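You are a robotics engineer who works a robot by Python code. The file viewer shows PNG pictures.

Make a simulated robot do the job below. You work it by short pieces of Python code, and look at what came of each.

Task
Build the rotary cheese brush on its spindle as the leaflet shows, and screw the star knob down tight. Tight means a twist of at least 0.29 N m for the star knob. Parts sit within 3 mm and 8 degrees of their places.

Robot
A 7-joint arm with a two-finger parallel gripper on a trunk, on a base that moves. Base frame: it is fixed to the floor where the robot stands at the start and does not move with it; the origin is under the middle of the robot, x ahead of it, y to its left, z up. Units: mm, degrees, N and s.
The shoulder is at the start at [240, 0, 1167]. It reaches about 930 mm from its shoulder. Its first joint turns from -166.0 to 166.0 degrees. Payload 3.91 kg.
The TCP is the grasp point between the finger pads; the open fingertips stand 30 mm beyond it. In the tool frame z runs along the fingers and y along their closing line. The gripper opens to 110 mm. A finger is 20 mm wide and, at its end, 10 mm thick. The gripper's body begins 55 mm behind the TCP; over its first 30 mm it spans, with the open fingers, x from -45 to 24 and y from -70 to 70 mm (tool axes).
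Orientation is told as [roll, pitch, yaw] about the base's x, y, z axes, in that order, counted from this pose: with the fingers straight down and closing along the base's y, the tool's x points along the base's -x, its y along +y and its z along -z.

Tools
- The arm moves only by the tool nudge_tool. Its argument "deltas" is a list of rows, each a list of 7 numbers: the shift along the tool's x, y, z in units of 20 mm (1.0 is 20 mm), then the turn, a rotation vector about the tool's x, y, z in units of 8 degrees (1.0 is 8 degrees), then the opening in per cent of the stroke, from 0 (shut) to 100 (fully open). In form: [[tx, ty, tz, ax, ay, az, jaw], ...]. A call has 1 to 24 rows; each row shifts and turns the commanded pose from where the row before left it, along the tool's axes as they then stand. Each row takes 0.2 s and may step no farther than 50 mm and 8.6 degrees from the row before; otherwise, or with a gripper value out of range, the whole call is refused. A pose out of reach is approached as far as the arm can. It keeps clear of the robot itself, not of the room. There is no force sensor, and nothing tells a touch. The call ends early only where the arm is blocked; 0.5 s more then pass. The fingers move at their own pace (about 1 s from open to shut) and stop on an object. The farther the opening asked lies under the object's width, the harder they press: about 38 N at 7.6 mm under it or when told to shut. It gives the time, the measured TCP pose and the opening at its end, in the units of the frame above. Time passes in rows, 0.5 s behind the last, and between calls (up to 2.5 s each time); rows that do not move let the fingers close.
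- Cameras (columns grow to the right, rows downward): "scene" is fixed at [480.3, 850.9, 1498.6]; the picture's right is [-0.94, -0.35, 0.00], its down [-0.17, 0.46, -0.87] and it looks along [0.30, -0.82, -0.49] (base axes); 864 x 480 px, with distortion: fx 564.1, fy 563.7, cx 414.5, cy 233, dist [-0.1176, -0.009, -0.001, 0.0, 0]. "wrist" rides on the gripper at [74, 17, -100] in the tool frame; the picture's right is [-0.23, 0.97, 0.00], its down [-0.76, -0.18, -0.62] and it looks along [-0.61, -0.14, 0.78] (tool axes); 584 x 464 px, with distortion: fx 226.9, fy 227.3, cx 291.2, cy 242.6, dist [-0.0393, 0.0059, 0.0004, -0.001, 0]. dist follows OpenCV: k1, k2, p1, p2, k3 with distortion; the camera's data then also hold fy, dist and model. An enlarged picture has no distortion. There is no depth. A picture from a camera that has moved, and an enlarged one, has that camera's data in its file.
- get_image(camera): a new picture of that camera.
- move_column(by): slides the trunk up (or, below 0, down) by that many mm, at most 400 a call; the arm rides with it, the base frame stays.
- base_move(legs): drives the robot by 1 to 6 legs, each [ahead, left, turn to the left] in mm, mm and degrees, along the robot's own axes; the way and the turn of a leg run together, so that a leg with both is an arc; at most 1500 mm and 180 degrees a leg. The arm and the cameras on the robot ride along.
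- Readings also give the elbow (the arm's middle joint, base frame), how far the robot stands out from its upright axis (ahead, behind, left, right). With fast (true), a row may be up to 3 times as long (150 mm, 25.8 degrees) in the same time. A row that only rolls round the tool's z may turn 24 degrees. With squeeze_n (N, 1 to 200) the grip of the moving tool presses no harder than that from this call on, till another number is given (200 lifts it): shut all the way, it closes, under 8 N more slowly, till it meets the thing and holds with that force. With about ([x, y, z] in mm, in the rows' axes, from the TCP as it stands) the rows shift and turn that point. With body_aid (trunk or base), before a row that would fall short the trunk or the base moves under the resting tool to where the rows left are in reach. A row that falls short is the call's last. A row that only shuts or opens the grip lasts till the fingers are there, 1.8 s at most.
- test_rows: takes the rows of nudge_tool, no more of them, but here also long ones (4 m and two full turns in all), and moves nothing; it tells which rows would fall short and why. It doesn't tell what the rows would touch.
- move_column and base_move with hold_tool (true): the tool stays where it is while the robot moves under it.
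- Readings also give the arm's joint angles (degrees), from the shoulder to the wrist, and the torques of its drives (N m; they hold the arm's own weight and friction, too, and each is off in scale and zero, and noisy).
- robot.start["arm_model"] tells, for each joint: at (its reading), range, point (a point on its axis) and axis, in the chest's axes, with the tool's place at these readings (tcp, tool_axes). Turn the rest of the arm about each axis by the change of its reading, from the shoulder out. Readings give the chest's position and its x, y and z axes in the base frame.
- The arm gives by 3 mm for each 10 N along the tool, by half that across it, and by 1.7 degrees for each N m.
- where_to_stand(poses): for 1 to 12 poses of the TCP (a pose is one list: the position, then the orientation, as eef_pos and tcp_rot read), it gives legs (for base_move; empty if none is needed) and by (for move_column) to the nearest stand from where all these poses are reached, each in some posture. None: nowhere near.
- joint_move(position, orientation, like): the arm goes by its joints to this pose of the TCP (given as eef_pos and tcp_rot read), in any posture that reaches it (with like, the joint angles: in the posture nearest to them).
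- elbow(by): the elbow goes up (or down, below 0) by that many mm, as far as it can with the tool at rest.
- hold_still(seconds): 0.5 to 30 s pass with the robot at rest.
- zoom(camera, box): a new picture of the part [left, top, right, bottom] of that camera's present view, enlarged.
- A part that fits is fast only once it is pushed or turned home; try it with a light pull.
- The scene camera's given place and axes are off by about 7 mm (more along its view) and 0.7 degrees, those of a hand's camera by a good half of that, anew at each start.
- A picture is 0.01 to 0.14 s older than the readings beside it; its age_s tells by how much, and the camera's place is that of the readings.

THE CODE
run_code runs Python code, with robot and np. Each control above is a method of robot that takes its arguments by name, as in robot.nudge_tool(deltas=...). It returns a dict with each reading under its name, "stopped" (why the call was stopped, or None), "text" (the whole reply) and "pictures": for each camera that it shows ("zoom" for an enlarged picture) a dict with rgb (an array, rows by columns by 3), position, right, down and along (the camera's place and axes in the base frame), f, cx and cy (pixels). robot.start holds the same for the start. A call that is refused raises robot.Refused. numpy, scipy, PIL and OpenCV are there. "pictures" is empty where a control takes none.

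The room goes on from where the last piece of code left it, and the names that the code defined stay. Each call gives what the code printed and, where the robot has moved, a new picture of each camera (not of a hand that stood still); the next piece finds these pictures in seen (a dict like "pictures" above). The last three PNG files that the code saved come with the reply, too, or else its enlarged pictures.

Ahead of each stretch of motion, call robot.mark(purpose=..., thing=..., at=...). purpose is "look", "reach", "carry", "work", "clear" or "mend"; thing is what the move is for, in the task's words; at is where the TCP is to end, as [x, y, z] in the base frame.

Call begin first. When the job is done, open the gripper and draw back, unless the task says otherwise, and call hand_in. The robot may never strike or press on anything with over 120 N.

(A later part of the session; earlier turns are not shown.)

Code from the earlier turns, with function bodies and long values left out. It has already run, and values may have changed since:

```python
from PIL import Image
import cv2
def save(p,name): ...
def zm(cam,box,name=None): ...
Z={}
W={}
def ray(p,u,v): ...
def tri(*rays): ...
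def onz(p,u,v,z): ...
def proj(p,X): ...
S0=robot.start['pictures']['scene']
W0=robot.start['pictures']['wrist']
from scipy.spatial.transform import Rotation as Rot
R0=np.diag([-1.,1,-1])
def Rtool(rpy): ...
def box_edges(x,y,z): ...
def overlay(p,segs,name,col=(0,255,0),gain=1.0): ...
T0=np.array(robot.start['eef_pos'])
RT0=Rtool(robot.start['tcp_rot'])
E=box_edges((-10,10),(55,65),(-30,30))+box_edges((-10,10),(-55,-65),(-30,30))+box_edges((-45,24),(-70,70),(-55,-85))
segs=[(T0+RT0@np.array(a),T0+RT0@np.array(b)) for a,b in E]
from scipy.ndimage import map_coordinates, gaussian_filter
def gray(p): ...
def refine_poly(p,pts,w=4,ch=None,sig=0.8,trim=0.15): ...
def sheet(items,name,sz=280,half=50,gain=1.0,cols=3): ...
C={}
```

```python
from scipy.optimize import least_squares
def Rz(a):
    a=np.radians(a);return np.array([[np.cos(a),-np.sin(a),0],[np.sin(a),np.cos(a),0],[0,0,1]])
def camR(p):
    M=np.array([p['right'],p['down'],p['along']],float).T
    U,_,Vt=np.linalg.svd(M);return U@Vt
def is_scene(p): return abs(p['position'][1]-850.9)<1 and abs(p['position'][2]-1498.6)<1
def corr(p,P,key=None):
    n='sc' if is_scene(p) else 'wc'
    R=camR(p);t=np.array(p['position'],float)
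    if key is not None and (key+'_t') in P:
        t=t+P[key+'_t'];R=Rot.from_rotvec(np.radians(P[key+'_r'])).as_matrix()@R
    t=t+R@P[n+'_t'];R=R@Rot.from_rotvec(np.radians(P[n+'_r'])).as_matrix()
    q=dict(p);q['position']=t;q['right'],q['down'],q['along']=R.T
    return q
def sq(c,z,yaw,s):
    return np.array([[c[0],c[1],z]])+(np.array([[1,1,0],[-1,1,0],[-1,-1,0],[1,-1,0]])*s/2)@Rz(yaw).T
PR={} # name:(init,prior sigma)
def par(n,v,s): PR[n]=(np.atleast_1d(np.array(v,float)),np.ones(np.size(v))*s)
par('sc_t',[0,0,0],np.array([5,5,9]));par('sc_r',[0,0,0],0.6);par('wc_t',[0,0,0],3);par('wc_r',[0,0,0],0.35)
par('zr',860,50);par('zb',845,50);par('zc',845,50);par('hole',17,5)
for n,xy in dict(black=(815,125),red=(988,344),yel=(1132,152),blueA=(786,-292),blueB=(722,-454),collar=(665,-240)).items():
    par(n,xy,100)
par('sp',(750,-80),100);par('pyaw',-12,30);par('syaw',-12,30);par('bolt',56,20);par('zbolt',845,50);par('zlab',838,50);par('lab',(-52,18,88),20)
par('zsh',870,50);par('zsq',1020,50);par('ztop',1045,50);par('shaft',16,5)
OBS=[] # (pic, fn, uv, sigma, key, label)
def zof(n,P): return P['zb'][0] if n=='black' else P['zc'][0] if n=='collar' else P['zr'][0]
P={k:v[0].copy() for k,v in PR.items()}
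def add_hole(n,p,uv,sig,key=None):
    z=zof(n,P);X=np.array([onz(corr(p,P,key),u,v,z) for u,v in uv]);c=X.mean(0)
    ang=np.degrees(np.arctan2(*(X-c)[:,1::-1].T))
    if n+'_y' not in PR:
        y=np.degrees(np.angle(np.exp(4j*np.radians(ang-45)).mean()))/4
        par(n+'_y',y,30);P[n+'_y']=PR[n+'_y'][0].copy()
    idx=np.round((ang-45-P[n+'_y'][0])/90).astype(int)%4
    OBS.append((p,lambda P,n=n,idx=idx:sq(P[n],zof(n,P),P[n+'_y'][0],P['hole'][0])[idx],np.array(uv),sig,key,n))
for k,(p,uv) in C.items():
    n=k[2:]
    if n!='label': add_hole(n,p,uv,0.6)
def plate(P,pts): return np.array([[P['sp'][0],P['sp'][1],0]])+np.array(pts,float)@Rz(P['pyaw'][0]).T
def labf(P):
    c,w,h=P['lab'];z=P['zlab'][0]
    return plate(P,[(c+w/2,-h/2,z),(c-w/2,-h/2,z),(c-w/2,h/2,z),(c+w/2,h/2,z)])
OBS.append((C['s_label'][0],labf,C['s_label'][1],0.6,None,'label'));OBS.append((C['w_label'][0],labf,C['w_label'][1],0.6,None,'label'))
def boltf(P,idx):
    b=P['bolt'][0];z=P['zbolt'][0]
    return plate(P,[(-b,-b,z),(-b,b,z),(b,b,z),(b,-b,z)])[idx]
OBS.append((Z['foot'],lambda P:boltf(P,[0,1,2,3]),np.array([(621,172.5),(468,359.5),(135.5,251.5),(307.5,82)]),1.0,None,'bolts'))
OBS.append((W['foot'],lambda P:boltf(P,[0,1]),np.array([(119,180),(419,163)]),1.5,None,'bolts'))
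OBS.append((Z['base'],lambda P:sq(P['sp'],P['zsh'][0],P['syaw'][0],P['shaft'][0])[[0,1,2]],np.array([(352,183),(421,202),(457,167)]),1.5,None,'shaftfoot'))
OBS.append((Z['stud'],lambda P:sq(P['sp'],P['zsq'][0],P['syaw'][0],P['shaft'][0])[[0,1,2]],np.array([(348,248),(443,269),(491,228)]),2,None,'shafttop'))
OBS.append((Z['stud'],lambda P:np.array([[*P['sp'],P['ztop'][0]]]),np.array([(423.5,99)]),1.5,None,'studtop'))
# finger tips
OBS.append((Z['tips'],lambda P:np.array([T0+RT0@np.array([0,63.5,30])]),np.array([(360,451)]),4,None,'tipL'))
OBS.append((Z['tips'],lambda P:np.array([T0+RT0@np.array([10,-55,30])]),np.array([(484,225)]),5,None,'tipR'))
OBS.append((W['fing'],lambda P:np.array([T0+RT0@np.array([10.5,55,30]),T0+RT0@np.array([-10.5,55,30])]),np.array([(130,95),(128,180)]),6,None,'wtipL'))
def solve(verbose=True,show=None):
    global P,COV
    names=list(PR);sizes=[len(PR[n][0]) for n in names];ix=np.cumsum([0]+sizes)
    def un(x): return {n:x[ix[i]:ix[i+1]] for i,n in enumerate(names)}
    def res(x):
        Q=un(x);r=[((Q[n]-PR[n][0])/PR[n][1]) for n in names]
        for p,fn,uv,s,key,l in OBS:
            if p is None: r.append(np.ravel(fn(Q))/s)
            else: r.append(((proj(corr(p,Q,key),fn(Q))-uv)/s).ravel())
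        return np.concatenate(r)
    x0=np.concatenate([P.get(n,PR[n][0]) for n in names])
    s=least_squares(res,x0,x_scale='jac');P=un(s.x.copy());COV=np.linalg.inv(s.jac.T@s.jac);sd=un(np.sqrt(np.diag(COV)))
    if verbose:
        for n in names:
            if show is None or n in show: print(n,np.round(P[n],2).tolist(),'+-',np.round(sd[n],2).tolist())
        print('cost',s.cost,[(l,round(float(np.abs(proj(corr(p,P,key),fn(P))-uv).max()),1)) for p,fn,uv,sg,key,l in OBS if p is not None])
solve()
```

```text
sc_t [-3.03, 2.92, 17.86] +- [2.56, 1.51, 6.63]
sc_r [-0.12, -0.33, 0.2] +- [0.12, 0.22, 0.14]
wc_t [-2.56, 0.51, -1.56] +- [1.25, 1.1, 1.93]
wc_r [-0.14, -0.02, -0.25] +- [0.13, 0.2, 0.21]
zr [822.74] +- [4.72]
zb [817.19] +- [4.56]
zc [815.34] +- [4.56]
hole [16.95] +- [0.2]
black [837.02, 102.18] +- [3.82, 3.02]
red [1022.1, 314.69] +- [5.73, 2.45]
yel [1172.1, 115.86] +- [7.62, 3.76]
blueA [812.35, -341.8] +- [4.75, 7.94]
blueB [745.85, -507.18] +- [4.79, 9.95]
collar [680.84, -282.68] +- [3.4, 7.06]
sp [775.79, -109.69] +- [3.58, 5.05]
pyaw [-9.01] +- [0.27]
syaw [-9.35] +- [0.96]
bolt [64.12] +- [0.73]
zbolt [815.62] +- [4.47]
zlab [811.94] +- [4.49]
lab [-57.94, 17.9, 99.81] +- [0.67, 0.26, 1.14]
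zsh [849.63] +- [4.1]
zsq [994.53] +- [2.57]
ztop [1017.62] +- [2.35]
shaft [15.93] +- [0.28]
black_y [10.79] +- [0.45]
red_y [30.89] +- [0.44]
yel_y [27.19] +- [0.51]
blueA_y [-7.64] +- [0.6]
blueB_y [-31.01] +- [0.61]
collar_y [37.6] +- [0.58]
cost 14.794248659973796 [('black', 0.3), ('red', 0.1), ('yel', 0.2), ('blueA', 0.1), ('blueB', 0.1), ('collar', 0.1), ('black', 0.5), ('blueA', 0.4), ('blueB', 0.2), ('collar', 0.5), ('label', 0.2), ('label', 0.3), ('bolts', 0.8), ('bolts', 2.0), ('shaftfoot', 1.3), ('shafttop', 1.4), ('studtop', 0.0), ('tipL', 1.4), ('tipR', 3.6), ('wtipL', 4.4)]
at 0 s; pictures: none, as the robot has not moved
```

```python
def circ(c,z,r,n=48):
    a=np.linspace(0,2*np.pi,n+1);X=np.stack([c[0]+r*np.cos(a),c[1]+r*np.sin(a),np.full(n+1,z)],1)
    return list(zip(X[:-1],X[1:]))
def zat(p,u,v,c,r):
    # height where the ray meets the near side of an upright cylinder
    o,d=ray(p,u,v);a=d[:2]@d[:2];b=2*d[:2]@(o[:2]-c);cc=(o[:2]-c)@(o[:2]-c)-r*r
    t=(-b-np.sqrt(b*b-4*a*cc))/(2*a);return (o+t*d)[2]
def rad(p,u,v,c):
    o,d=ray(p,u,v);e=d[:2]/np.linalg.norm(d[:2]);w=np.array(c)-o[:2];return abs(e[0]*w[1]-e[1]*w[0])
q=corr(Z['red'],P);print('red hub r',rad(q,319,215,P['red']),rad(q,531,185,P['red']),'hub foot',zat(q,420,293,P['red'],20),'brist r',rad(q,215,280,P['red']),rad(q,648,220,P['red']))
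q=corr(Z['yel'],P);print('yel hub r',rad(q,322,215,P['yel']),rad(q,501,195,P['yel']),'hub foot',zat(q,410,274,P['yel'],20),'brist r',rad(q,205,270,P['yel']),rad(q,629,220,P['yel']))
q=corr(Z['top'],P);print('blueB hub r',rad(q,600,165,P['blueB']),rad(q,715,165,P['blueB']),'hub foot',zat(q,657,206,P['blueB'],20),'brist r',rad(q,492,190,P['blueB']),rad(q,821,195,P['blueB']))
print('blueA hub r',rad(q,436,330,P['blueA']),'hub foot',zat(q,375,375,P['blueA'],20),'brist r',rad(q,197,355,P['blueA']),rad(q,550,365,P['blueA']))
q=corr(Z['black'],P);print('black hub r',rad(q,355,215,P['black']),rad(q,517,215,P['black']),'hub foot',zat(q,436,291,P['black'],20),'disc r',rad(q,187,260,P['black']),rad(q,688,240,P['black']))
r=(rad(q,187,260,P['black'])+rad(q,688,240,P['black']))/2;print(zat(q,420,415,P['black'],r),zat(q,420,422,P['black'],r))
q=corr(Z['collar'],P);print('collar r',rad(q,288,225,P['collar']),rad(q,539,230,P['collar']),'foot',zat(q,415,338,P['collar'],20))
q=corr(Z['stud'],P);print('stud r',rad(q,390,150,P['sp']),rad(q,456,150,P['sp']),'stud foot',zat(q,423,218,P['sp'],4.5),'thread',[zat(q,428,v,P['sp'],5) for v in (126,205)])
q=corr(Z['base'],P);print('shoulder r',rad(q,307,200,P['sp']),rad(q,501,200,P['sp']),rad(q,238,290,P['sp']),rad(q,566,290,P['sp']),zat(q,404,277,P['sp'],19),zat(q,404,422,P['sp'],32))
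q=corr(Z['foot'],P);print('plate',onz(q,487,410,812),onz(q,487,433,800),onz(q,78,276,812),onz(q,677,180,812))
q=corr(Z['knob'],P)
for z in (822,826,830,834): print(z,[onz(q,u,v,z) for u,v in [(398,198),(293,228),(385,261),(500,210),(465,156),(365,158)]])
q=corr(S0,P)
for uv in [(67,350),(589,204),(415,478),(300,200),(288,262),(357,285),(445,210)]: print(uv,onz(q,*uv,800))
q=corr(W0,P)
print('yel2',onz(q,93,312,812),'front edge',onz(q,383,164,800),onz(q,100,184,800))
```

```text
red hub r 21.91833762998516 22.044404239837945 hub foot 807.2386645766259 brist r 45.303961243611354 44.95642538917815
yel hub r 21.923657679211317 21.98551338891997 hub foot 807.878788316744 brist r 52.16555615978751 52.41007751990918
blueB hub r 21.83784592947788 22.507766763304232 hub foot 808.311838076561 brist r 63.3292632572342 64.05973906408343
blueA hub r 22.671545368153318 hub foot 808.0936937256057 brist r 63.476511806409974 64.21563082065188
black hub r 22.167577127262973 22.125082948542513 hub foot 801.3076781537511 disc r 68.52793846810818 69.06177560812307
801.8377464750171 799.4266929005487
collar r 21.928664351653538 22.1611546173406 foot 797.7396454831531
stud r 4.813990631736715 5.057727535262018 stud foot 1000.0412099872276 thread [np.float64(1015.536872429019), np.float64(1002.4246341805969)]
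shoulder r 19.861522212776208 19.942229501252996 33.8687000075314 34.02439105779226 837.0794177014329 810.3635667134722
plate [710.2 -17.  812. ] [710.7 -20.3 800. ] [864.5 -40.8 812. ] [ 683.5 -171.   812. ]
822 [array([1222.6,  -64.3,  822. ]), array([1238.2,  -43.8,  822. ]), array([1208.6,  -38.6,  822. ]), array([1196.2,  -68. ,  822. ]), array([1218.8,  -86.9,  822. ]), array([1241.3,  -77.6,  822. ])]
826 [array([1218.2,  -58.9,  826. ]), array([1233.7,  -38.5,  826. ]), array([1204.3,  -33.4,  826. ]), array([1191.9,  -62.5,  826. ]), array([1214.4,  -81.3,  826. ]), array([1236.8,  -72.1,  826. ])]
830 [array([1213.8,  -53.4,  830. ]), array([1229.2,  -33.2,  830. ]), array([1200. ,  -28.1,  830. ]), array([1187.6,  -57.1,  830. ]), array([1210. ,  -75.7,  830. ]), array([1232.3,  -66.6,  830. ])]
834 [array([1209.4,  -48. ,  834. ]), array([1224.7,  -27.9,  834. ]), array([1195.6,  -22.8,  834. ]), array([1183.4,  -51.6,  834. ]), array([1205.6,  -70.2,  834. ]), array([1227.7,  -61.1,  834. ])]
(67, 350) [1384.6  349.8  800. ]
(589, 204) [ 527.4 -622.5  800. ]
(415, 478) [671.3 361.4 800. ]
(300, 200) [1290.5 -371.4  800. ]
(288, 262) [1147.9  -77.6  800. ]
(357, 285) [958.3 -49.4 800. ]
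(445, 210) [ 890.3 -450.5  800. ]
yel2 [1026.1 -626.   812. ] front edge [693.5 460.8 800. ] [ 585.8 -212.7  800. ]
at 0 s; pictures: none, as the robot has not moved
```

```python
Z['leaf']=zm('scene',[275,95,455,295])
q=corr(Z['leaf'],P)
BL=onz(q,414,452,803);BR=onz(q,621,276,803);print(BL,BR,np.linalg.norm(BL-BR))
e=(BL-BR)/np.linalg.norm(BL-BR)
def onplane(q,u,v,X0,n):
    o,d=ray(q,u,v);return o+d*((X0-o)@n)/(d@n)
TL=onplane(q,253,152,BL,e);TR=onplane(q,505,27,BR,e);print(TL,TR)
print('foot',onz(q,249,401,802))
qw=corr(W0,P);print(proj(qw,np.array([BL,BR,TL,TR])))
print('caster',onz(qw,160,5,30))
W['y2']=zm('wrist',[70,290,130,340],'z1.png')
Z['legs']=zm('scene',[560,200,864,480],'z2.png')
W['floor']=zm('wrist',[0,0,400,200],'z3.png')
```

```text
[958.9 -49.5 803. ] [ 891.8 -446.   803. ] 402.2029189468812
[1107.5  -74.6 1062.2] [1036.8 -470.6 1067.5]
foot [1146.2  -74.2  802. ]
[[222.2 277.1]
 [107.9 281. ]
 [214.3 380.5]
 [ 81.4 381.7]]
caster [ 152.3 -176.4   30. ]
at 0 s; pictures: z1.png, z2.png, z3.png
```

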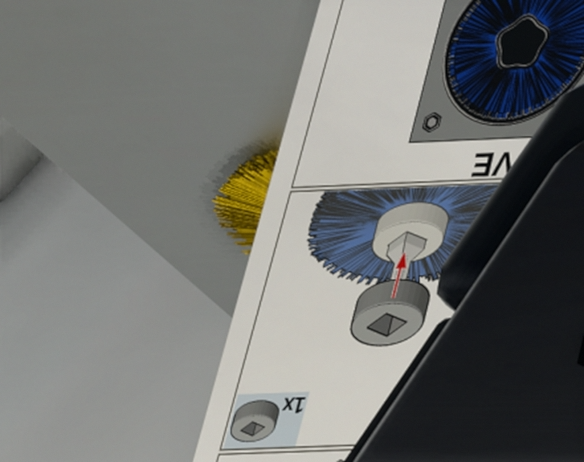

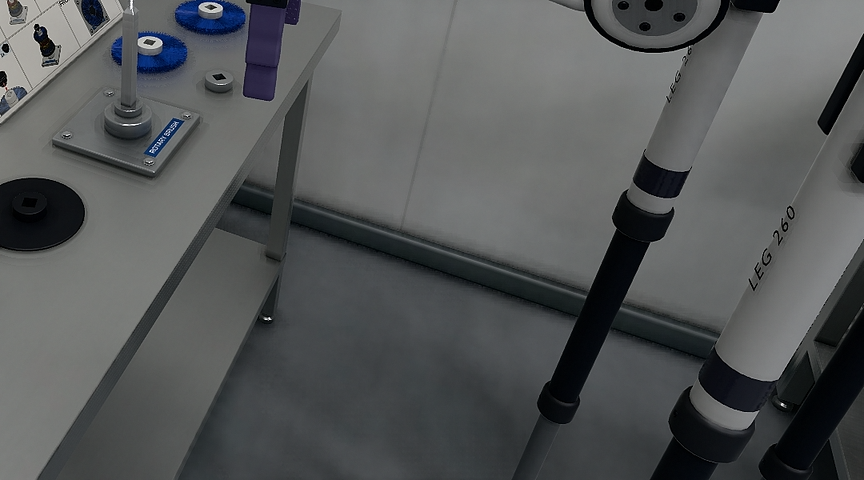

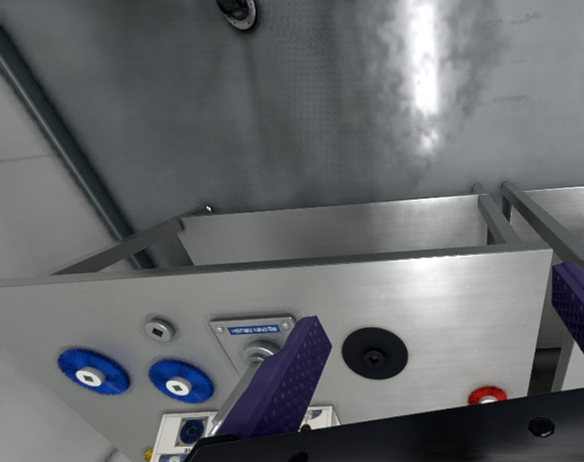

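```python
qs=corr(S0,P);qw=corr(W0,P)
o1,d1=ray(qs,815,215);o2,d2=ray(qs,718,458);n=np.cross(d1,d2)
o,d=ray(qw,162,6);print('foot by plane',o+d*((o1-o)@n)/(d@n))
print([onz(qw,u,0,0) for u in (60,160,260,360,460,560)])
print([onz(qw,u,0,300) for u in (60,160,260,360,460,560)])
print('table foot',onz(qw,137,137,10),onz(qs,540,410,10))
print('shelf',[onz(qw,118,143,z) for z in (150,250)],[onz(qs,548,373,z) for z in (150,250)])
print('wall base',onz(qs,600,345,0),onz(qs,800,415,0))
q=corr(W['y2'],P)
print([onz(q,u,v,808) for u,v in [(213,205),(240,165),(275,145),(225,235),(248,254)]])
print(robot.where_to_stand(poses=[[1214,-53,845,0,0,0]]))
```

```text
foot by plane [  75.  -292.1 -304.5]
[array([  28.9, -583.6,    0. ]), array([ 131.5, -179.2,    0. ]), array([229.5, 220.1,   0. ]), array([319.8, 619.1,   0. ]), array([ 404.8, 1023.8,    0. ]), array([ 490.7, 1433.4,    0. ])]
[array([ 129.9, -382.1,  300. ]), array([209.1, -70.1, 300. ]), array([284.7, 238. , 300. ]), array([354.4, 545.8, 300. ]), array([419.9, 858.1, 300. ]), array([ 486.2, 1174.1,  300. ])]
table foot [ 578.3 -595.4   10. ] [ 572.2 -594.5   10. ]
shelf [array([ 567.8, -610.7,  150. ]), array([ 559.5, -532.6,  250. ])] [array([ 568.3, -634.4,  150. ]), array([ 562.3, -524.2,  250. ])]
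wall base [  404.  -1029.4     0. ] [-343.4 -857.2    0. ]
[array([1030.7, -642.2,  808. ]), array([1008.4, -608. ,  808. ]), array([ 999.6, -582.5,  808. ]), array([1051.3, -654.8,  808. ]), array([1066.2, -656.2,  808. ])]
{'stopped': None, 'text': 'legs: None\nby: None', 'legs': None, 'by': None, 'pictures': {}}
at 0 s; pictures: scene, wrist
```

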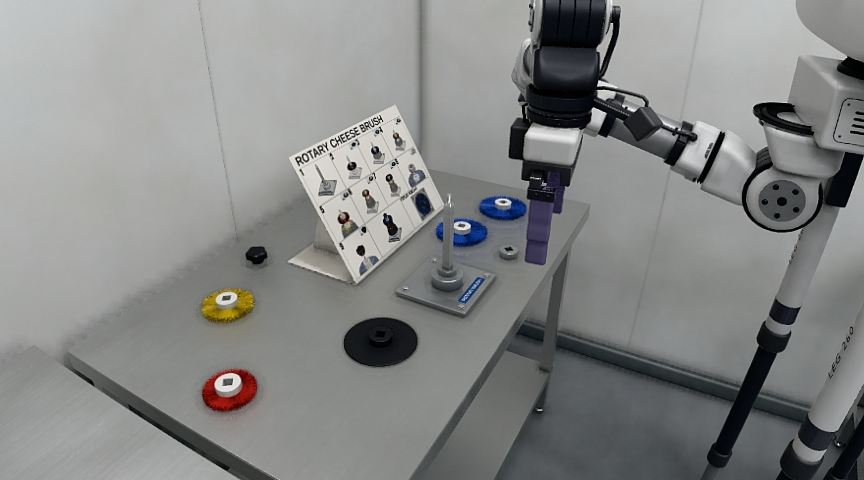

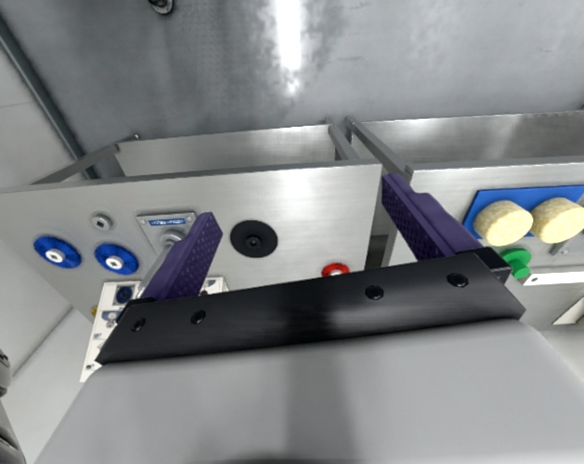

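```python
def rpy(R): return Rot.from_matrix(R@R0.T).as_euler('xyz',degrees=True)
def Rg(yaw,tilt): # fingers lean away from the robot (along heading yaw) by tilt
    return Rtool([0,-tilt,yaw])
print(Rg(0,30)[:,2])
def wts(poses):
    r=robot.where_to_stand(poses=[[float(x) for x in p] for p in poses]);return r['legs'],r['by']
for x in (950,1000,1050,1100,1130,1160,1190): print(x,wts([[x,-53,845,0,0,0]]))
for t in (10,20,30,40): print('tilt',t,wts([[1214-26*np.sin(np.radians(t)),-53,845,0,-t,-25]]))
print('yel1',wts([[1172,116,842,0,0,0]]),'yel2',wts([[1050,-600,842,0,0,0]]))
```

```text
[ 0.5  0.  -0.9]
950 ([[150.0, 0.0, 0.0]], 0.0)
1000 ([[225.0, 0.0, 0.0]], 0.0)
1050 ([[300.0, 150.0, 0.0]], 0.0)
1100 ([[300.0, 150.0, 0.0]], -100.0)
1130 ([[300.0, 150.0, 0.0]], -100.0)
1160 ([[300.0, 150.0, 0.0]], -100.0)
1190 ([[300.0, 150.0, 0.0]], -100.0)
tilt 10 ([[300.0, 150.0, 0.0]], -100.0)
tilt 20 ([[300.0, 150.0, 0.0]], -100.0)
tilt 30 ([[300.0, 150.0, 0.0]], -100.0)
tilt 40 ([[300.0, 150.0, 0.0]], 0.0)
yel1 ([[300.0, 150.0, 0.0]], -100.0) yel2 ([[225.0, -375.0, 0.0]], -100.0)
at 0 s; pictures: scene, wrist
```

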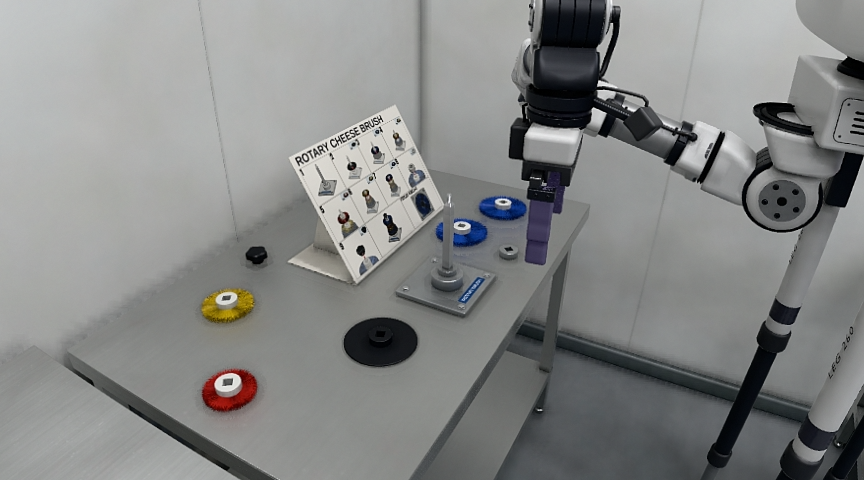

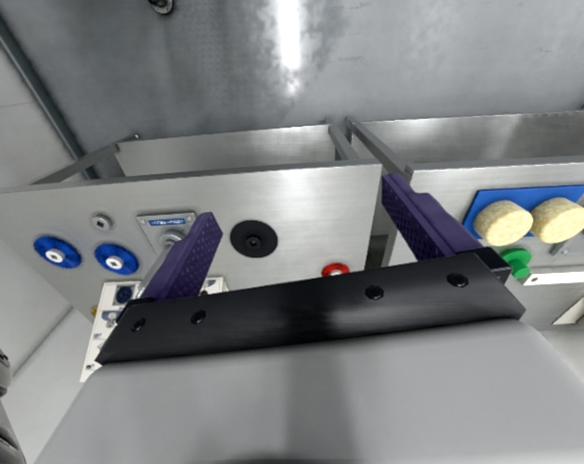

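```python
AM=robot.start['arm_model']
Q0=np.array(AM['at']);AX=np.array(AM['axis']);AX/=np.linalg.norm(AX,axis=1)[:,None];PT=np.array(AM['point']);RNG=np.array(AM['range'])
TCPm=np.array(AM['tcp']);RTm=Rot.from_matrix(np.array(AM['tool_axes']).T).as_matrix()
def rod(a,t):
    K=np.array([[0,-a[2],a[1]],[a[2],0,-a[0]],[-a[1],a[0],0]]);return np.eye(3)+np.sin(t)*K+(1-np.cos(t))*K@K
def chest(b): # b=(x,y,heading,dz)
    Rb=Rz(b[2]);return np.array([b[0],b[1],1167.6+b[3]])+Rb@np.array([140.,0,0]),Rb
def fk(q,b):
    t,R=chest(b);pts=[];axs=[]
    for i in range(7):
        pts.append(t+R@PT[i]);axs.append(R@AX[i])
        Ri=rod(AX[i],np.radians(q[i]-Q0[i]));t=t+R@(PT[i]-Ri@PT[i]);R=R@Ri
    return t+R@TCPm,R@RTm,np.array(pts),np.array(axs)
def ik(p,R,b,q,n=60,bias=None):
    q=np.array(q,float)
    for it in range(n):
        x,Rx,pts,axs=fk(q,b)
        e=np.r_[(p-x)/300,Rot.from_matrix(R@Rx.T).as_rotvec()]
        if np.abs(e).max()<1e-4 and (bias is None or it>25):return q,True
        J=np.vstack([np.cross(axs,x-pts).T/300,axs.T])
        Ji=J.T@np.linalg.inv(J@J.T+1e-4*np.eye(6));dq=Ji@e
        if bias is not None and it<25: dq+=(np.eye(7)-Ji@J)@bias(q)
        m=np.abs(dq).max()
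        if m>0.3:dq*=0.3/m
        q=np.clip(q+np.degrees(dq),RNG[:,0],RNG[:,1])
    return q,np.abs(e).max()<3e-3
b0=(0,0,0,0);x,R,pts,axs=fk(Q0,b0);print(x,pts)
def rows_from(path,p0,R0_,):
    rows=[];p,R=np.array(p0,float),R0_
    for (pn,Rn,j) in path:
        t=R.T@(pn-p)/20;a=np.degrees(Rot.from_matrix(R.T@Rn).as_rotvec())/8
        rows.append([*map(float,t),*map(float,a),float(j)]);p,R=pn,Rn
    return rows
r=robot.test_rows(deltas=rows_from([(np.array([800,102,900.]),Rg(10,40),60)],T0,RT0));print(r)
```

```text
[ 544.9  284.  1211.4] [[ 240.     0.  1267.6]
 [ 240.     0.  1167.6]
 [ 343.9  -20.3 1188.9]
 [ 588.8  -37.2 1255.9]
 [ 597.3   67.3 1315.2]
 [ 545.   284.  1416.4]
 [ 545.   284.  1346.4]]
{'stopped': None, 'text': 'every row is in reach', 'every row is in reach': '', 'pictures': {}}
at 0 s; pictures: scene, wrist
```

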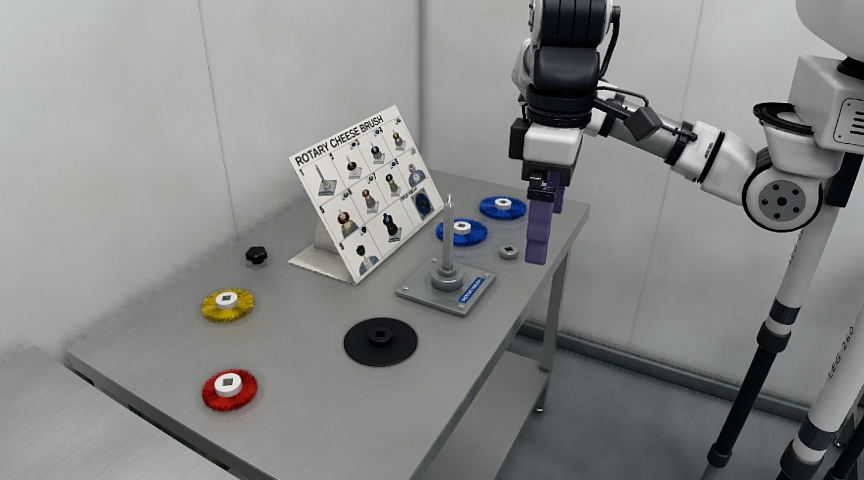

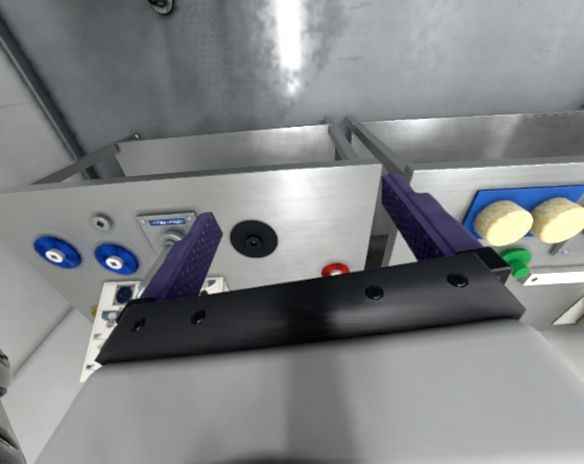

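```python
Z['body']=zm('scene',[495,85,675,200])
q=corr(Z['body'],P)
def tb(x,y,z): return [(T0+RT0@np.array(a),T0+RT0@np.array(b)) for a,b in box_edges(x,y,z)]
segs=tb((-45,-24),(-20,20),(-62,-100))+tb((-24,24),(-48,48),(-55,-72))+tb((-10,10),(55,65),(-40,30))
overlay(q,segs,'z1.png',gain=1.8)
def tooly(q,u,v,y): return RT0.T@(onplane(q,u,v,T0+RT0@np.array([0,y,0.]),RT0[:,1])-T0)
print(q['f'],q['cx'],q['cy'])
Image.fromarray(np.clip(Z['body']['rgb']*2.0,0,255).astype(np.uint8)).save('z2.png')
```

```text
2249.7 -267.9 611.8
at 0 s; pictures: z1.png, z2.png
```

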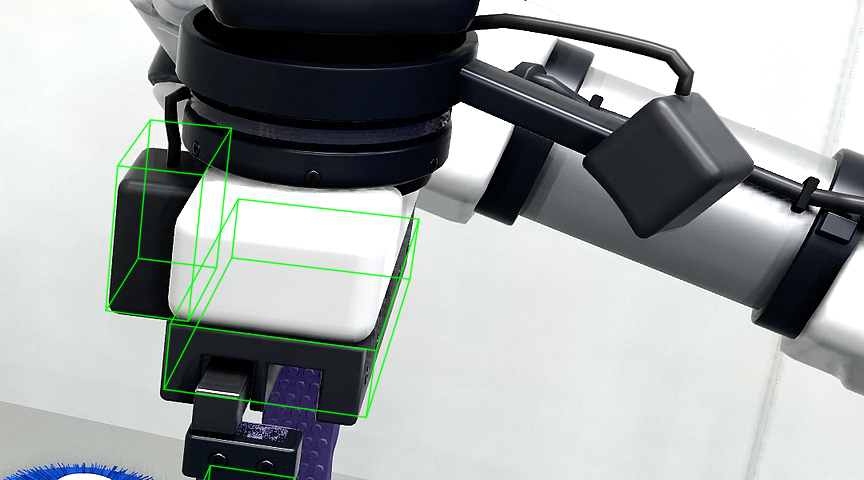

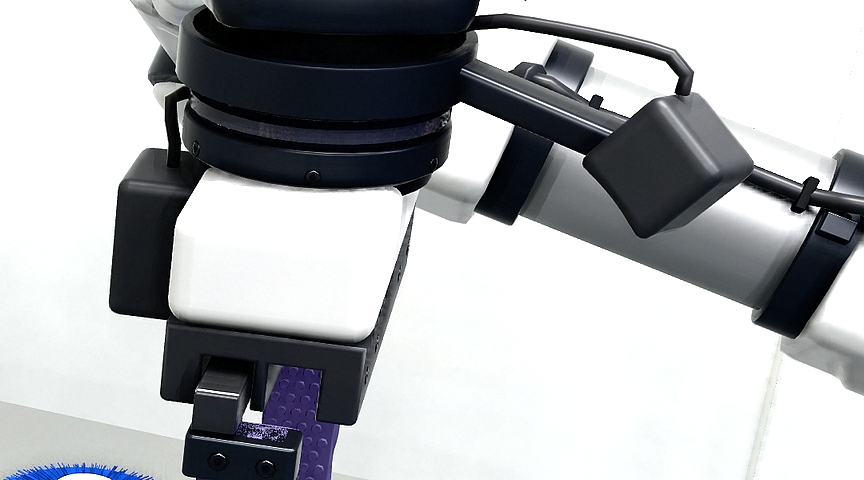

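```python
TILT=42.
def grasp_pose(H,yaw,tilt=TILT,depth=12.):
    R=Rg(yaw,tilt)
    if tilt>1: return np.array(H,float)-[0,0,depth]-R@np.array([10,0,30.]),R
    return np.array(H,float)+[0,0,30-depth],R
from scipy.interpolate import CubicSpline, PchipInterpolator
def plan(wps,vmax=40.,wmax=7.,ease=(True,True),acc=12.,vend=None):
    # wps: list of (p,R,jaw[,speed limit mm/row on the stretch that ends here]); smooth path through them
    ps=np.array([w[0] for w in wps],float);Rs=[w[1] for w in wps];js=np.array([w[2] for w in wps],float)
    rv=np.array([Rot.from_matrix(R@Rs[0].T).as_rotvec() for R in Rs])
    d=[max(np.linalg.norm(ps[i+1]-ps[i]),np.degrees(Rot.from_matrix(Rs[i+1]@Rs[i].T).magnitude())*vmax/wmax,1e-3) for i in range(len(wps)-1)]
    s=np.r_[0,np.cumsum(d)];f=PchipInterpolator(s,np.c_[ps,rv,js])
    u=np.linspace(0,s[-1],1500);V=f(u)
    Rr=Rot.from_rotvec(V[:,3:6]);dl=np.maximum(np.linalg.norm(np.diff(V[:,:3],axis=0),axis=1),np.degrees((Rr[1:]*Rr[:-1].inv()).magnitude())*vmax/wmax)+1e-9
    lim=np.array([(w[3] if len(w)>3 else vmax) for w in wps[1:]],float)
    v=lim[np.clip(np.searchsorted(s,u,side='right')-1,0,len(lim)-1)].copy()
    if ease[0]:v[0]=3
    if ease[1]:v[-1]=2
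    for i in range(1,len(v)):v[i]=min(v[i],np.sqrt(v[i-1]**2+2*acc*dl[i-1]))
    for i in range(len(v)-2,-1,-1):v[i]=min(v[i],np.sqrt(v[i+1]**2+2*acc*dl[i]))
    t=np.r_[0,np.cumsum(dl/((v[1:]+v[:-1])/2))];n=int(np.ceil(t[-1]))
    W_=f(np.interp(np.linspace(0,t[-1],n+1)[1:],t,u))
    return [(w[:3],Rot.from_rotvec(w[3:6]).as_matrix()@Rs[0],float(np.clip(w[6],0,100))) for w in W_]
def seg_pts(a,b,n=12): return a+(b-a)*np.linspace(0,1,n)[:,None]
def obstacles():
    g=np.linspace(0,1,41)
    leaf=np.array([BL+(BR-BL)*a+((TL-BL)*(1-a)+(TR-BR)*a)*c for a in g for c in g[::2]])
    spn=np.array([[*P['sp'],z] for z in np.linspace(800,1018,23)])
    return dict(leaf=leaf,spindle=spn)
from scipy.spatial import cKDTree
TREES={k:cKDTree(v) for k,v in obstacles().items()}
def clearance(q,b):
    x,R,pts,axs=fk(q,b)
    arm=np.vstack([seg_pts(pts[1],pts[3]),seg_pts(pts[3],pts[4],5),seg_pts(pts[4],pts[5]),seg_pts(pts[3],pts[5]),seg_pts(pts[5],pts[6],4)])
    out={k:T.query(arm)[0].min() for k,T in TREES.items()};out['table']=arm[:,2].min()-800
    return out
def sim(path,q,b,every=3,quiet=False):
    worst={}
    for i,(p,R,j) in enumerate(path):
        q,ok=ik(p,R,b,q);c=clearance(q,b)
        for k in c:worst[k]=min(worst.get(k,1e9),round(c[k]))
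        if not quiet and (i%every==0 or i==len(path)-1 or not ok):print(i,ok,p,'q',q,'elb',fk(q,b)[2][3],{k:round(v) for k,v in c.items()})
    print('worst',worst);return q
Hb=np.r_[P['black'],P['zb']];pg,Rgb=grasp_pose(Hb,10.8)
path=plan([(T0,RT0,100),(pg+[-15,0,70],Rgb,65),(pg,Rgb,65,15)])
q=sim(path,Q0,b0)
ps,Rs=grasp_pose(np.r_[P['sp'],1045],-9)
path=plan([(pg,Rgb,0),(pg+[0,0,100],Rgb,0),(ps+[0,60,10],Rs,0),(ps,Rs,0),(ps-[0,0,177],Rs,0)])
q=sim(path,q,b0)
```

```text
0 True [ 550.8  278.7 1208.3] q [ 12.1 101.  -59.9 107.8 -70.  114.4 -77.6] elb [ 588.5  -43.8 1253.9] {'leaf': 543, 'spindle': 308, 'table': 368}
3 True [ 616.4  224.7 1169.6] q [ 23.3  96.2 -61.9 115.7 -85.8 111.6 -91.1] elb [ 579.4 -112.1 1222.9] {'leaf': 524, 'spindle': 284, 'table': 368}
6 True [ 693.7  163.5 1102.4] q [  36.9   88.1  -69.8  122.8 -107.8  100.6 -106.7] elb [ 548.1 -189.6 1167.9] {'leaf': 512, 'spindle': 268, 'table': 368}
9 True [ 759.7  118.2 1014.2] q [  46.9   79.4  -82.7  122.6 -128.9   84.3 -117. ] elb [ 508.  -234.9 1105.6] {'leaf': 434, 'spindle': 226, 'table': 306}
12 True [805.  100.1 917.6] q [  49.6   71.8  -93.6  114.8 -143.1   70.6 -121. ] elb [ 487.9 -237.3 1053.2] {'leaf': 346, 'spindle': 179, 'table': 218}
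15 True [818.1  99.8 871.4] q [  48.9   68.6  -97.2  109.8 -147.4   65.9 -121.4] elb [ 485.5 -228.5 1032.1] {'leaf': 313, 'spindle': 168, 'table': 172}
18 True [824.6  99.8 834.2] q [  48.4   65.9  -99.7  105.8 -150.7   62.3 -121.3] elb [ 482.6 -220.9 1015.3] {'leaf': 291, 'spindle': 166, 'table': 135}
worst {'leaf': 291, 'spindle': 166, 'table': 135}
0 True [824.6  99.8 842.4] q [  48.4   66.5  -99.1  106.4 -149.8   63.  -121.5] elb [ 483.9 -222.2 1019.3] {'leaf': 295, 'spindle': 166, 'table': 143}
3 True [824.6  99.8 928.6] q [  47.8   73.2  -91.7  111.4 -140.8   69.6 -122.6] elb [ 497.3 -231.5 1062.3] {'leaf': 336, 'spindle': 168, 'table': 229}
6 True [ 795.2   50.7 1022.3] q [  52.8   79.6  -82.8  120.1 -133.2   82.4 -116.5] elb [ 482.6 -261.3 1106.8] {'leaf': 395, 'spindle': 203, 'table': 307}
9 True [ 763.4  -43.7 1071.9] q [  64.1   82.1  -76.4  125.5 -127.5   88.6 -115.5] elb [ 427.1 -306.9 1126.5] {'leaf': 431, 'spindle': 201, 'table': 327}
12 True [ 763.3 -107.7 1014.1] q [  74.    76.3  -82.8  124.6 -132.6   80.1 -123.3] elb [ 370.5 -327.5 1086.6] {'leaf': 392, 'spindle': 141, 'table': 287}
15 True [ 763.3 -107.7  910.3] q [  76.7   68.4  -95.5  122.  -145.8   72.4 -122.6] elb [ 350.7 -316.6 1032.2] {'leaf': 341, 'spindle': 103, 'table': 211}
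17 True [ 763.3 -107.7  885. ] q [  77.3   66.6  -98.3  120.6 -148.8   70.3 -122.5] elb [ 346.3 -312.7 1020. ] {'leaf': 328, 'spindle': 103, 'table': 185}
worst {'leaf': 295, 'spindle': 103, 'table': 143}
at 0 s; pictures: none, as the robot has not moved
```

```python
CMD=[np.array([544.9,284,1211.4]),Rtool([0,0,0]),100.]
LOG=[]
LAST=robot.start
def base_of(r):
    c=np.array(r['chest position']);h=r['robot x, y, heading'][2];d=Rz(h)@np.array([140.,0,0])
    return (c[0]-d[0],c[1]-d[1],h,c[2]-1167.6)
def show(r):
    print({k:r[k] for k in ['stopped','time_s','eef_pos','tcp_rot','opening','joint angles','joint torques','elbow','trunk travel left (down, up)','robot x, y, heading','stands out','chest position'] if k in r})
    print('cmd',CMD[0],rpy(CMD[1]),'err',np.array(r['eef_pos'])-CMD[0],np.degrees(Rot.from_matrix(Rtool(r['tcp_rot'])@CMD[1].T).as_rotvec()))
def run(path,quiet=False,**kw):
    global LAST
    for i in range(0,len(path),24):
        ch=path[i:i+24];rows=rows_from(ch,CMD[0],CMD[1])
        r=robot.nudge_tool(deltas=rows,**kw);LAST=r
        CMD[0],CMD[1],CMD[2]=np.array(ch[-1][0]),ch[-1][1],ch[-1][2]
        LOG.append((CMD[0].copy(),CMD[1].copy(),{k:v for k,v in r.items() if k!='pictures'}))
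        if r['stopped']:
            print('STOPPED',r['text']);break
    if not quiet:show(r)
    return r
def test(path):
    step=max(1,int(np.ceil(len(path)/24)));ch=path[::-1][::step][::-1]
    t=robot.test_rows(deltas=rows_from(ch,CMD[0],CMD[1]))['text'];print('test:',t);return t.startswith('every row')
def here(): return (CMD[0].copy(),CMD[1],CMD[2])
pre=pg+[-8,0,55]
path=plan([here(),(pre,Rgb,62)])
path=plan([here(),(np.array([740,140,1030.]),Rg(8,30),72),(pre,Rgb,62)])
print(len(path));sim(path,Q0,b0,quiet=True)
if test(path):
    robot.mark(purpose='reach',thing='black disc',at=[float(x) for x in pg])
    r=run(path);print(r['text'])
```

```text
15
worst {'leaf': 323, 'spindle': 169, 'table': 190}
test: every row is in reach
{'stopped': None, 'time_s': 3.6, 'eef_pos': [816.2, 100.7, 889.7], 'tcp_rot': [0.3, -42.1, 10.6], 'opening': 72.8, 'joint angles': [47.2, 81.2, -102.6, 111.4, -142.0, 60.9, -111.3], 'joint torques': [-0.4, 14.03, 8.12, 0.91, -0.63, -0.35, -0.08], 'elbow': [506.0, -238.6, 1104.6], 'trunk travel left (down, up)': [-682.0, 0.0], 'robot x, y, heading': [1.3, -0.4, -0.2], 'stands out': [851.0, 340.0, 340.0, 340.0], 'chest position': [140.7, -0.6, 1164.6]}
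cmd [816.6  99.8 889.2] [  0.  -42.   10.8] err [-0.4  0.9  0.5] [ 0.2 -0.1  0. ]
time_s: 3.6
eef_pos: [816.2, 100.7, 889.7]
tcp_rot: [0.3, -42.1, 10.6]
opening: 72.8
joint angles: [47.2, 81.2, -102.6, 111.4, -142.0, 60.9, -111.3]
joint torques: [-0.4, 14.03, 8.12, 0.91, -0.63, -0.35, -0.08]
elbow: [506.0, -238.6, 1104.6]
joints allow a turn about the tool's z of: [330.0, -120.0]
trunk travel left (down, up): [-682.0, 0.0]
robot x, y, heading: [1.3, -0.4, -0.2]
stands out: [851.0, 340.0, 340.0, 340.0]
chest position: [140.7, -0.6, 1164.6]
chest axes: [[1.0, 0.0, 0.0], [0.0, 1.0, 0.0], [0.0, 0.0, 1.0]]
at 4 s; pictures: scene, wrist
```

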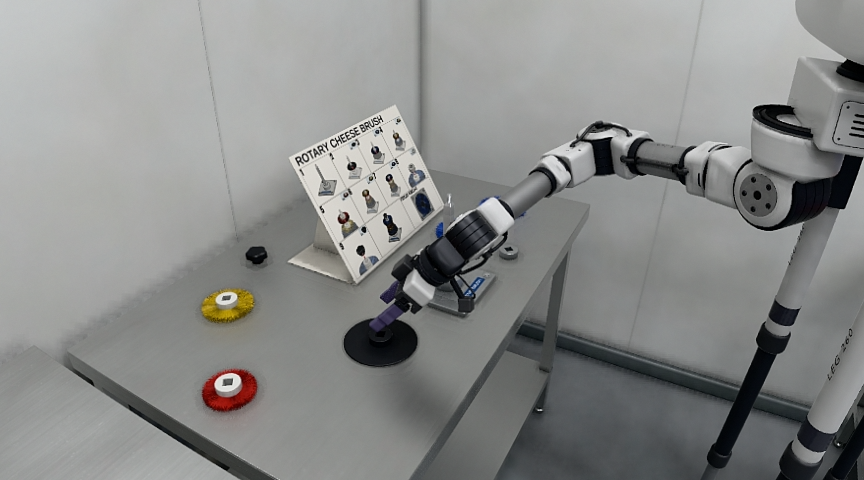

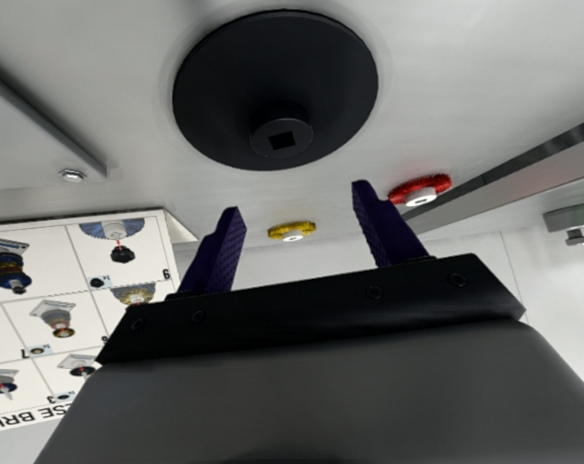

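```python
W['b1']=zm('wrist',[235,95,330,175]);Z['f1']=zm('scene',[350,265,450,345]);W['b1f']=zm('wrist',[190,160,470,280])
def sv(p,name,g=1.0): Image.fromarray(np.clip(np.asarray(p['rgb'])*float(g),0,255).astype(np.uint8)).save(name)
def model_tool(T,R,op):
    h=op/2
    E=box_edges((-10,10),(h,h+10),(-30,30))+box_edges((-10,10),(-h,-h-10),(-30,30))
    return [(T+R@np.array(a),T+R@np.array(b)) for a,b in E]
def loop(X): return list(zip(X,np.roll(X,-1,0)))
def model_part(n): return loop(sq(P[n],zof(n,P),P[n+'_y'][0],P['hole'][0]))+circ(P[n],zof(n,P),22)
T1=np.array(LAST['eef_pos']);R1=Rtool(LAST['tcp_rot'])
overlay(corr(W['b1'],P),model_part('black'),'z1.png',gain=3)
overlay(corr(Z['f1'],P),model_tool(T1,R1,LAST['opening']),'z2.png',gain=2)
overlay(corr(W['b1f'],P),model_tool(T1,R1,LAST['opening'])+model_part('red')+model_part('yel'),'z3.png',gain=1.5)
w=seen['wrist'];print(R1.T@(w['position']-T1),CMD[1].T@(w['position']-CMD[0]),np.degrees(Rot.from_matrix((R1.T@camR(w))@(RT0.T@camR(W0)).T).as_rotvec()).round(2).tolist(),RT0.T@(W0['position']-T0))
print(robot.get_image(camera='wrist')['text'])
```

```text
[  73.7   16.4 -101.4] [  73.7   17.2 -101.9] [0.08, -0.17, -0.1] [  72.    16.7 -100.3]
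taken
at 4 s; pictures: z1.png, z2.png, z3.png
```

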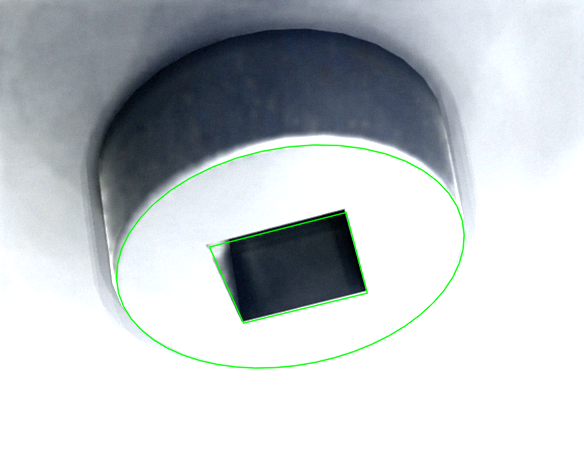

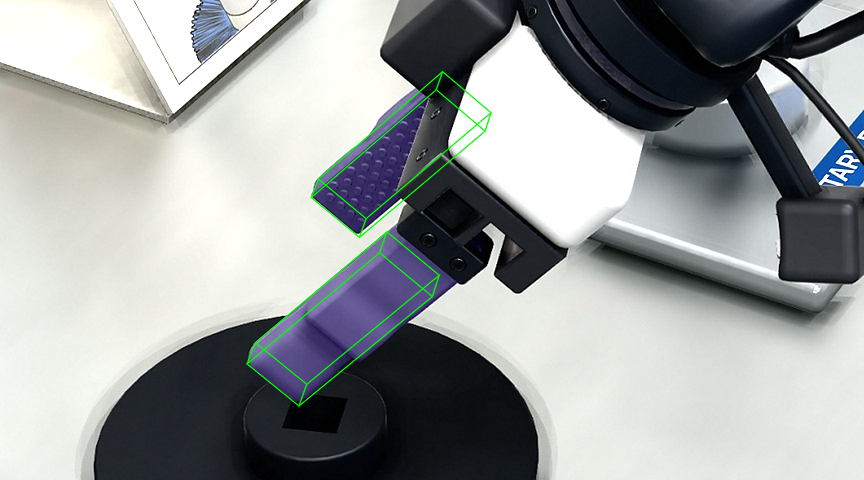

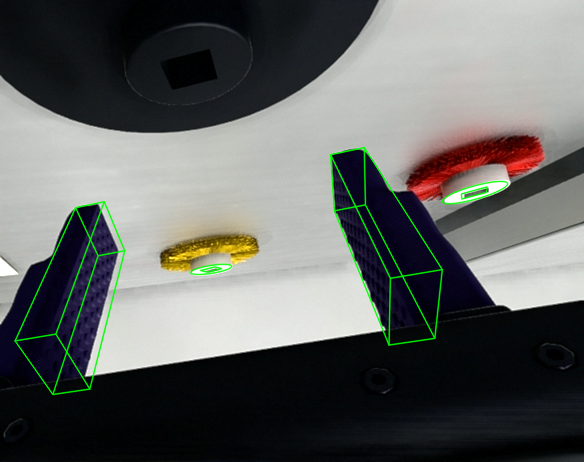

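```python
def newkey(k,st=0.7,sr=0.15):
    par(k+'_t',[0,0,0],st);par(k+'_r',[0,0,0],sr);P[k+'_t']=np.zeros(3);P[k+'_r']=np.zeros(3);return k
newkey('k0')
OBS=[(p,fn,uv,s,('k0' if (not is_scene(p) and l!='wtipL') else key),l) for p,fn,uv,s,key,l in OBS]
newkey('k1')
def auto_hole(n,p,key=None,w=5,ch=None):
    g=proj(corr(p,P,key),sq(P[n],zof(n,P),P[n+'_y'][0],P['hole'][0]));return refine_poly(p,g,w=w,ch=ch)
uv=refine_poly(W['b1'],[(206,245),(345,209),(366,290),(243,320)],w=4);add_hole('black',W['b1'],uv,1.0,'k1')
W['r1']=zm('wrist',[395,175,445,215]);W['y1']=zm('wrist',[268,212,318,252]);W['bolt1']=zm('wrist',[45,150,105,200])
uvr=auto_hole('red',W['r1'],'k1',w=4);uvy=auto_hole('yel',W['y1'],'k1',w=3)
pb=proj(corr(W['bolt1'],P),boltf(P,[2]));print(pb)
sheet([(W['b1'],uv,2),(W['r1'],uvr),(W['y1'],uvy),(W['bolt1'],pb)],'z1.png',cols=4)
pts=proj(corr(Z['f1'],P),np.array([T1+R1@np.array([x,y,30]) for x,y in [(10,44),(-10,44),(10,-34),(-10,-34)]]));print(pts)
sheet([(Z['f1'],pts[:2],2),(Z['f1'],pts[2:],2)],'z2.png',cols=2,sz=450)
```

```text
[[299.4 265.2]]
[[300.4 400.2]
 [248.6 358.3]
 [357.3 241.5]
 [309.1 201.6]]
at 4 s; pictures: z1.png, z2.png
```

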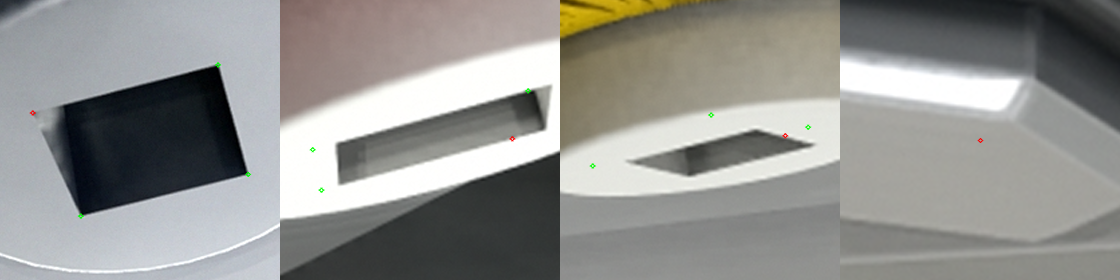

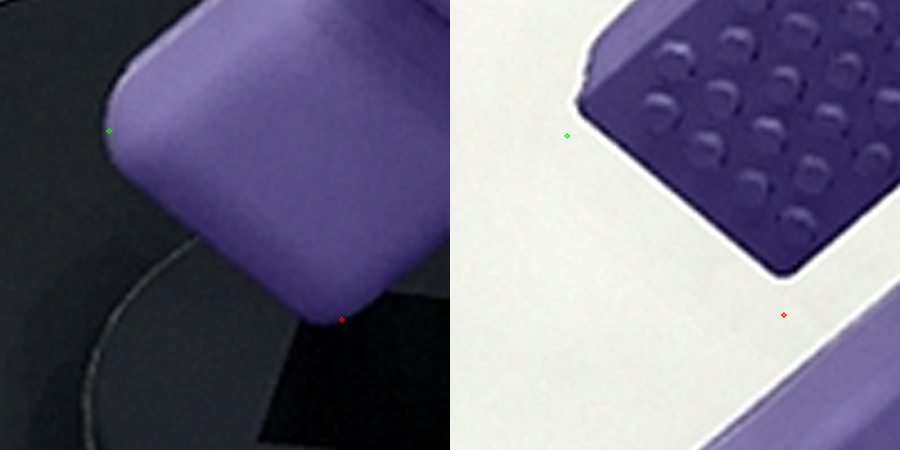

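```python
def unsheet(pts,xy,sz,half=50):
    pts=np.atleast_2d(pts);c=(pts.min(0)+pts.max(0))/2;h=max(half,(pts.max(0)-pts.min(0)).max()*0.65);s=sz/(2*h)
    return (np.array(xy,float)-sz/2)/s+c
uvr2=refine_poly(W['r1'],unsheet(uvr,[(56,143),(272,85),(265,129),(59,185)],280),w=3)
uvy2=refine_poly(W['y1'],unsheet(uvy,[(66,161),(198,128),(254,145),(130,177)],280),w=2.5)
pad=unsheet(pts[2:],[(334,281),(124,104)],450)
r=robot.get_image(camera='scene');print({k:v for k,v in r.items() if k!='pictures'})
sheet([(W['r1'],uvr2),(W['y1'],uvy2),(Z['f1'],pad,2)],'z1.png',cols=3)
sv(W['bolt1'],'z2.png')
```

```text
{'stopped': None, 'text': 'taken', 'taken': ''}
at 4 s; pictures: z1.png, z2.png
```

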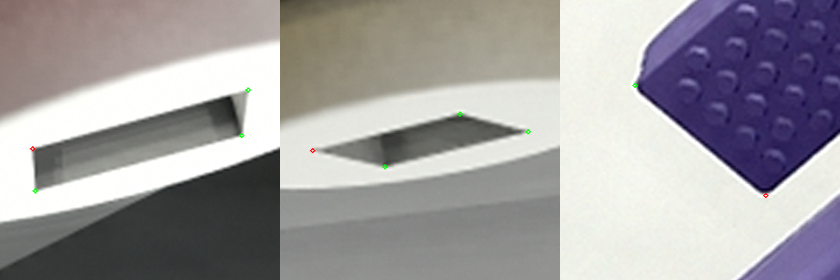

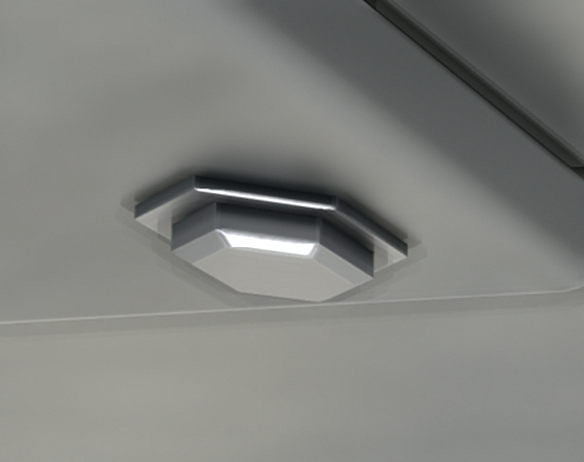

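```python
add_hole('red',W['r1'],uvr2,1.5,'k1');add_hole('yel',W['y1'],uvy2,1.5,'k1')
OBS.append((W['bolt1'],lambda P:boltf(P,[2]),np.array([(273,274.)]),2,'k1','bolt'))
newkey('t1',0.5,0.1);par('h1',35,1.5);par('fw',10,0.5)
T1m=(T1+CMD[0])/2
OBS.append((Z['f1'],lambda P:np.array([T1m+P['t1_t']+R1@np.array([x*P['fw'][0],-P['h1'][0],30]) for x in (1,-1)]),pad,1.5,None,'pad1'))
solve()
```

```text
sc_t [-3.37, 2.56, 18.65] +- [1.59, 1.02, 1.92]
sc_r [-0.18, -0.3, 0.2] +- [0.06, 0.11, 0.08]
wc_t [-1.73, -0.15, 0.24] +- [0.88, 0.75, 0.95]
wc_r [-0.08, -0.08, -0.12] +- [0.12, 0.15, 0.13]
zr [823.24] +- [1.13]
zb [817.28] +- [0.97]
zc [816.22] +- [1.15]
hole [16.9] +- [0.06]
black [836.2, 103.13] +- [0.66, 0.96]
red [1020.8, 315.48] +- [1.19, 1.08]
yel [1170.05, 117.37] +- [1.4, 1.44]
blueA [810.96, -338.73] +- [1.37, 1.98]
blueB [744.55, -503.38] +- [1.7, 2.5]
collar [679.83, -279.36] +- [1.22, 2.06]
sp [774.81, -107.72] +- [0.85, 1.41]
pyaw [-9.06] +- [0.16]
syaw [-9.45] +- [0.94]
bolt [63.87] +- [0.19]
zbolt [816.01] +- [0.99]
zlab [812.42] +- [1.02]
lab [-57.81, 17.84, 99.43] +- [0.21, 0.17, 0.33]
zsh [849.98] +- [0.97]
zsq [994.63] +- [0.8]
ztop [1017.66] +- [0.8]
shaft [15.88] +- [0.22]
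black_y [10.92] +- [0.29]
red_y [30.85] +- [0.33]
yel_y [27.16] +- [0.42]
blueA_y [-7.66] +- [0.56]
blueB_y [-31.04] +- [0.58]
collar_y [37.58] +- [0.54]
k0_t [-0.16, -0.09, 0.31] +- [0.63, 0.64, 0.66]
k0_r [-0.04, -0.04, 0.09] +- [0.12, 0.11, 0.11]
k1_t [0.23, 0.27, -0.2] +- [0.62, 0.64, 0.63]
k1_r [0.06, 0.05, -0.02] +- [0.11, 0.11, 0.12]
t1_t [-0.08, -0.14, 0.12] +- [0.46, 0.49, 0.47]
t1_r [-0.0, -0.0, 0.0] +- [0.1, 0.1, 0.1]
h1 [36.08] +- [1.13]
fw [9.85] +- [0.28]
cost 17.25560456354275 [('black', 0.3), ('red', 0.2), ('yel', 0.2), ('blueA', 0.2), ('blueB', 0.1), ('collar', 0.1), ('black', 0.6), ('blueA', 0.5), ('blueB', 0.3), ('collar', 0.6), ('label', 0.2), ('label', 0.3), ('bolts', 1.0), ('bolts', 2.0), ('shaftfoot', 1.3), ('shafttop', 1.5), ('studtop', 0.5), ('tipL', 2.1), ('tipR', 3.1), ('wtipL', 5.8), ('black', 0.3), ('red', 0.2), ('yel', 0.4), ('bolt', 0.5), ('pad1', 0.5)]
at 4 s; pictures: none, as the robot has not moved
```

```python
def grip(j=0,**kw): return run([(CMD[0].copy(),CMD[1],j)],**kw)
Hb=np.r_[P['black'],P['zb']];pg,Rgb=grasp_pose(Hb,10.9,depth=11.5)
path=plan([here(),(pg+[0,0,20],Rgb,60,25),(pg,Rgb,58,12)])
robot.mark(purpose='reach',thing='black disc',at=[float(x) for x in pg])
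r=run(path)
r=grip(0)
W['g']=zm('wrist',[200,150,400,280]);Z['g']=zm('scene',[335,290,435,370])
overlay(corr(W['g'],P),model_part('black'),'z1.png',gain=2);overlay(corr(Z['g'],P),model_part('black'),'z2.png',gain=2)
```

```text
{'stopped': None, 'time_s': 5.3, 'eef_pos': [823.6, 100.9, 835.2], 'tcp_rot': [0.3, -42.1, 10.6], 'opening': 69.1, 'joint angles': [45.8, 76.9, -106.9, 106.3, -147.7, 57.0, -110.1], 'joint torques': [-1.0, 14.39, 8.3, 1.6, -0.54, -0.3, -0.05], 'elbow': [505.9, -226.9, 1075.3], 'trunk travel left (down, up)': [-682.0, 0.0], 'robot x, y, heading': [1.3, -0.4, -0.2], 'stands out': [858.0, 340.0, 340.0, 340.0], 'chest position': [140.7, -0.6, 1164.6]}
cmd [823.8 100.7 834.8] [  0.  -42.   10.9] err [-0.2  0.2  0.4] [ 0.2 -0.1 -0.1]
{'stopped': None, 'time_s': 6.3, 'eef_pos': [823.5, 101.0, 835.2], 'tcp_rot': [0.2, -42.1, 10.6], 'opening': 42.5, 'joint angles': [45.8, 76.9, -106.9, 106.4, -147.7, 57.0, -110.1], 'joint torques': [-0.61, 14.4, 8.22, 1.65, -0.4, -0.24, -0.12], 'elbow': [505.9, -226.9, 1075.3], 'trunk travel left (down, up)': [-682.0, 0.0], 'robot x, y, heading': [1.3, -0.4, -0.2], 'stands out': [856.0, 340.0, 340.0, 340.0], 'chest position': [140.7, -0.6, 1164.6]}
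cmd [823.8 100.7 834.8] [  0.  -42.   10.9] err [-0.3  0.3  0.4] [ 0.2 -0.1 -0.2]
at 6 s; pictures: scene, wrist, z1.png, z2.png
```

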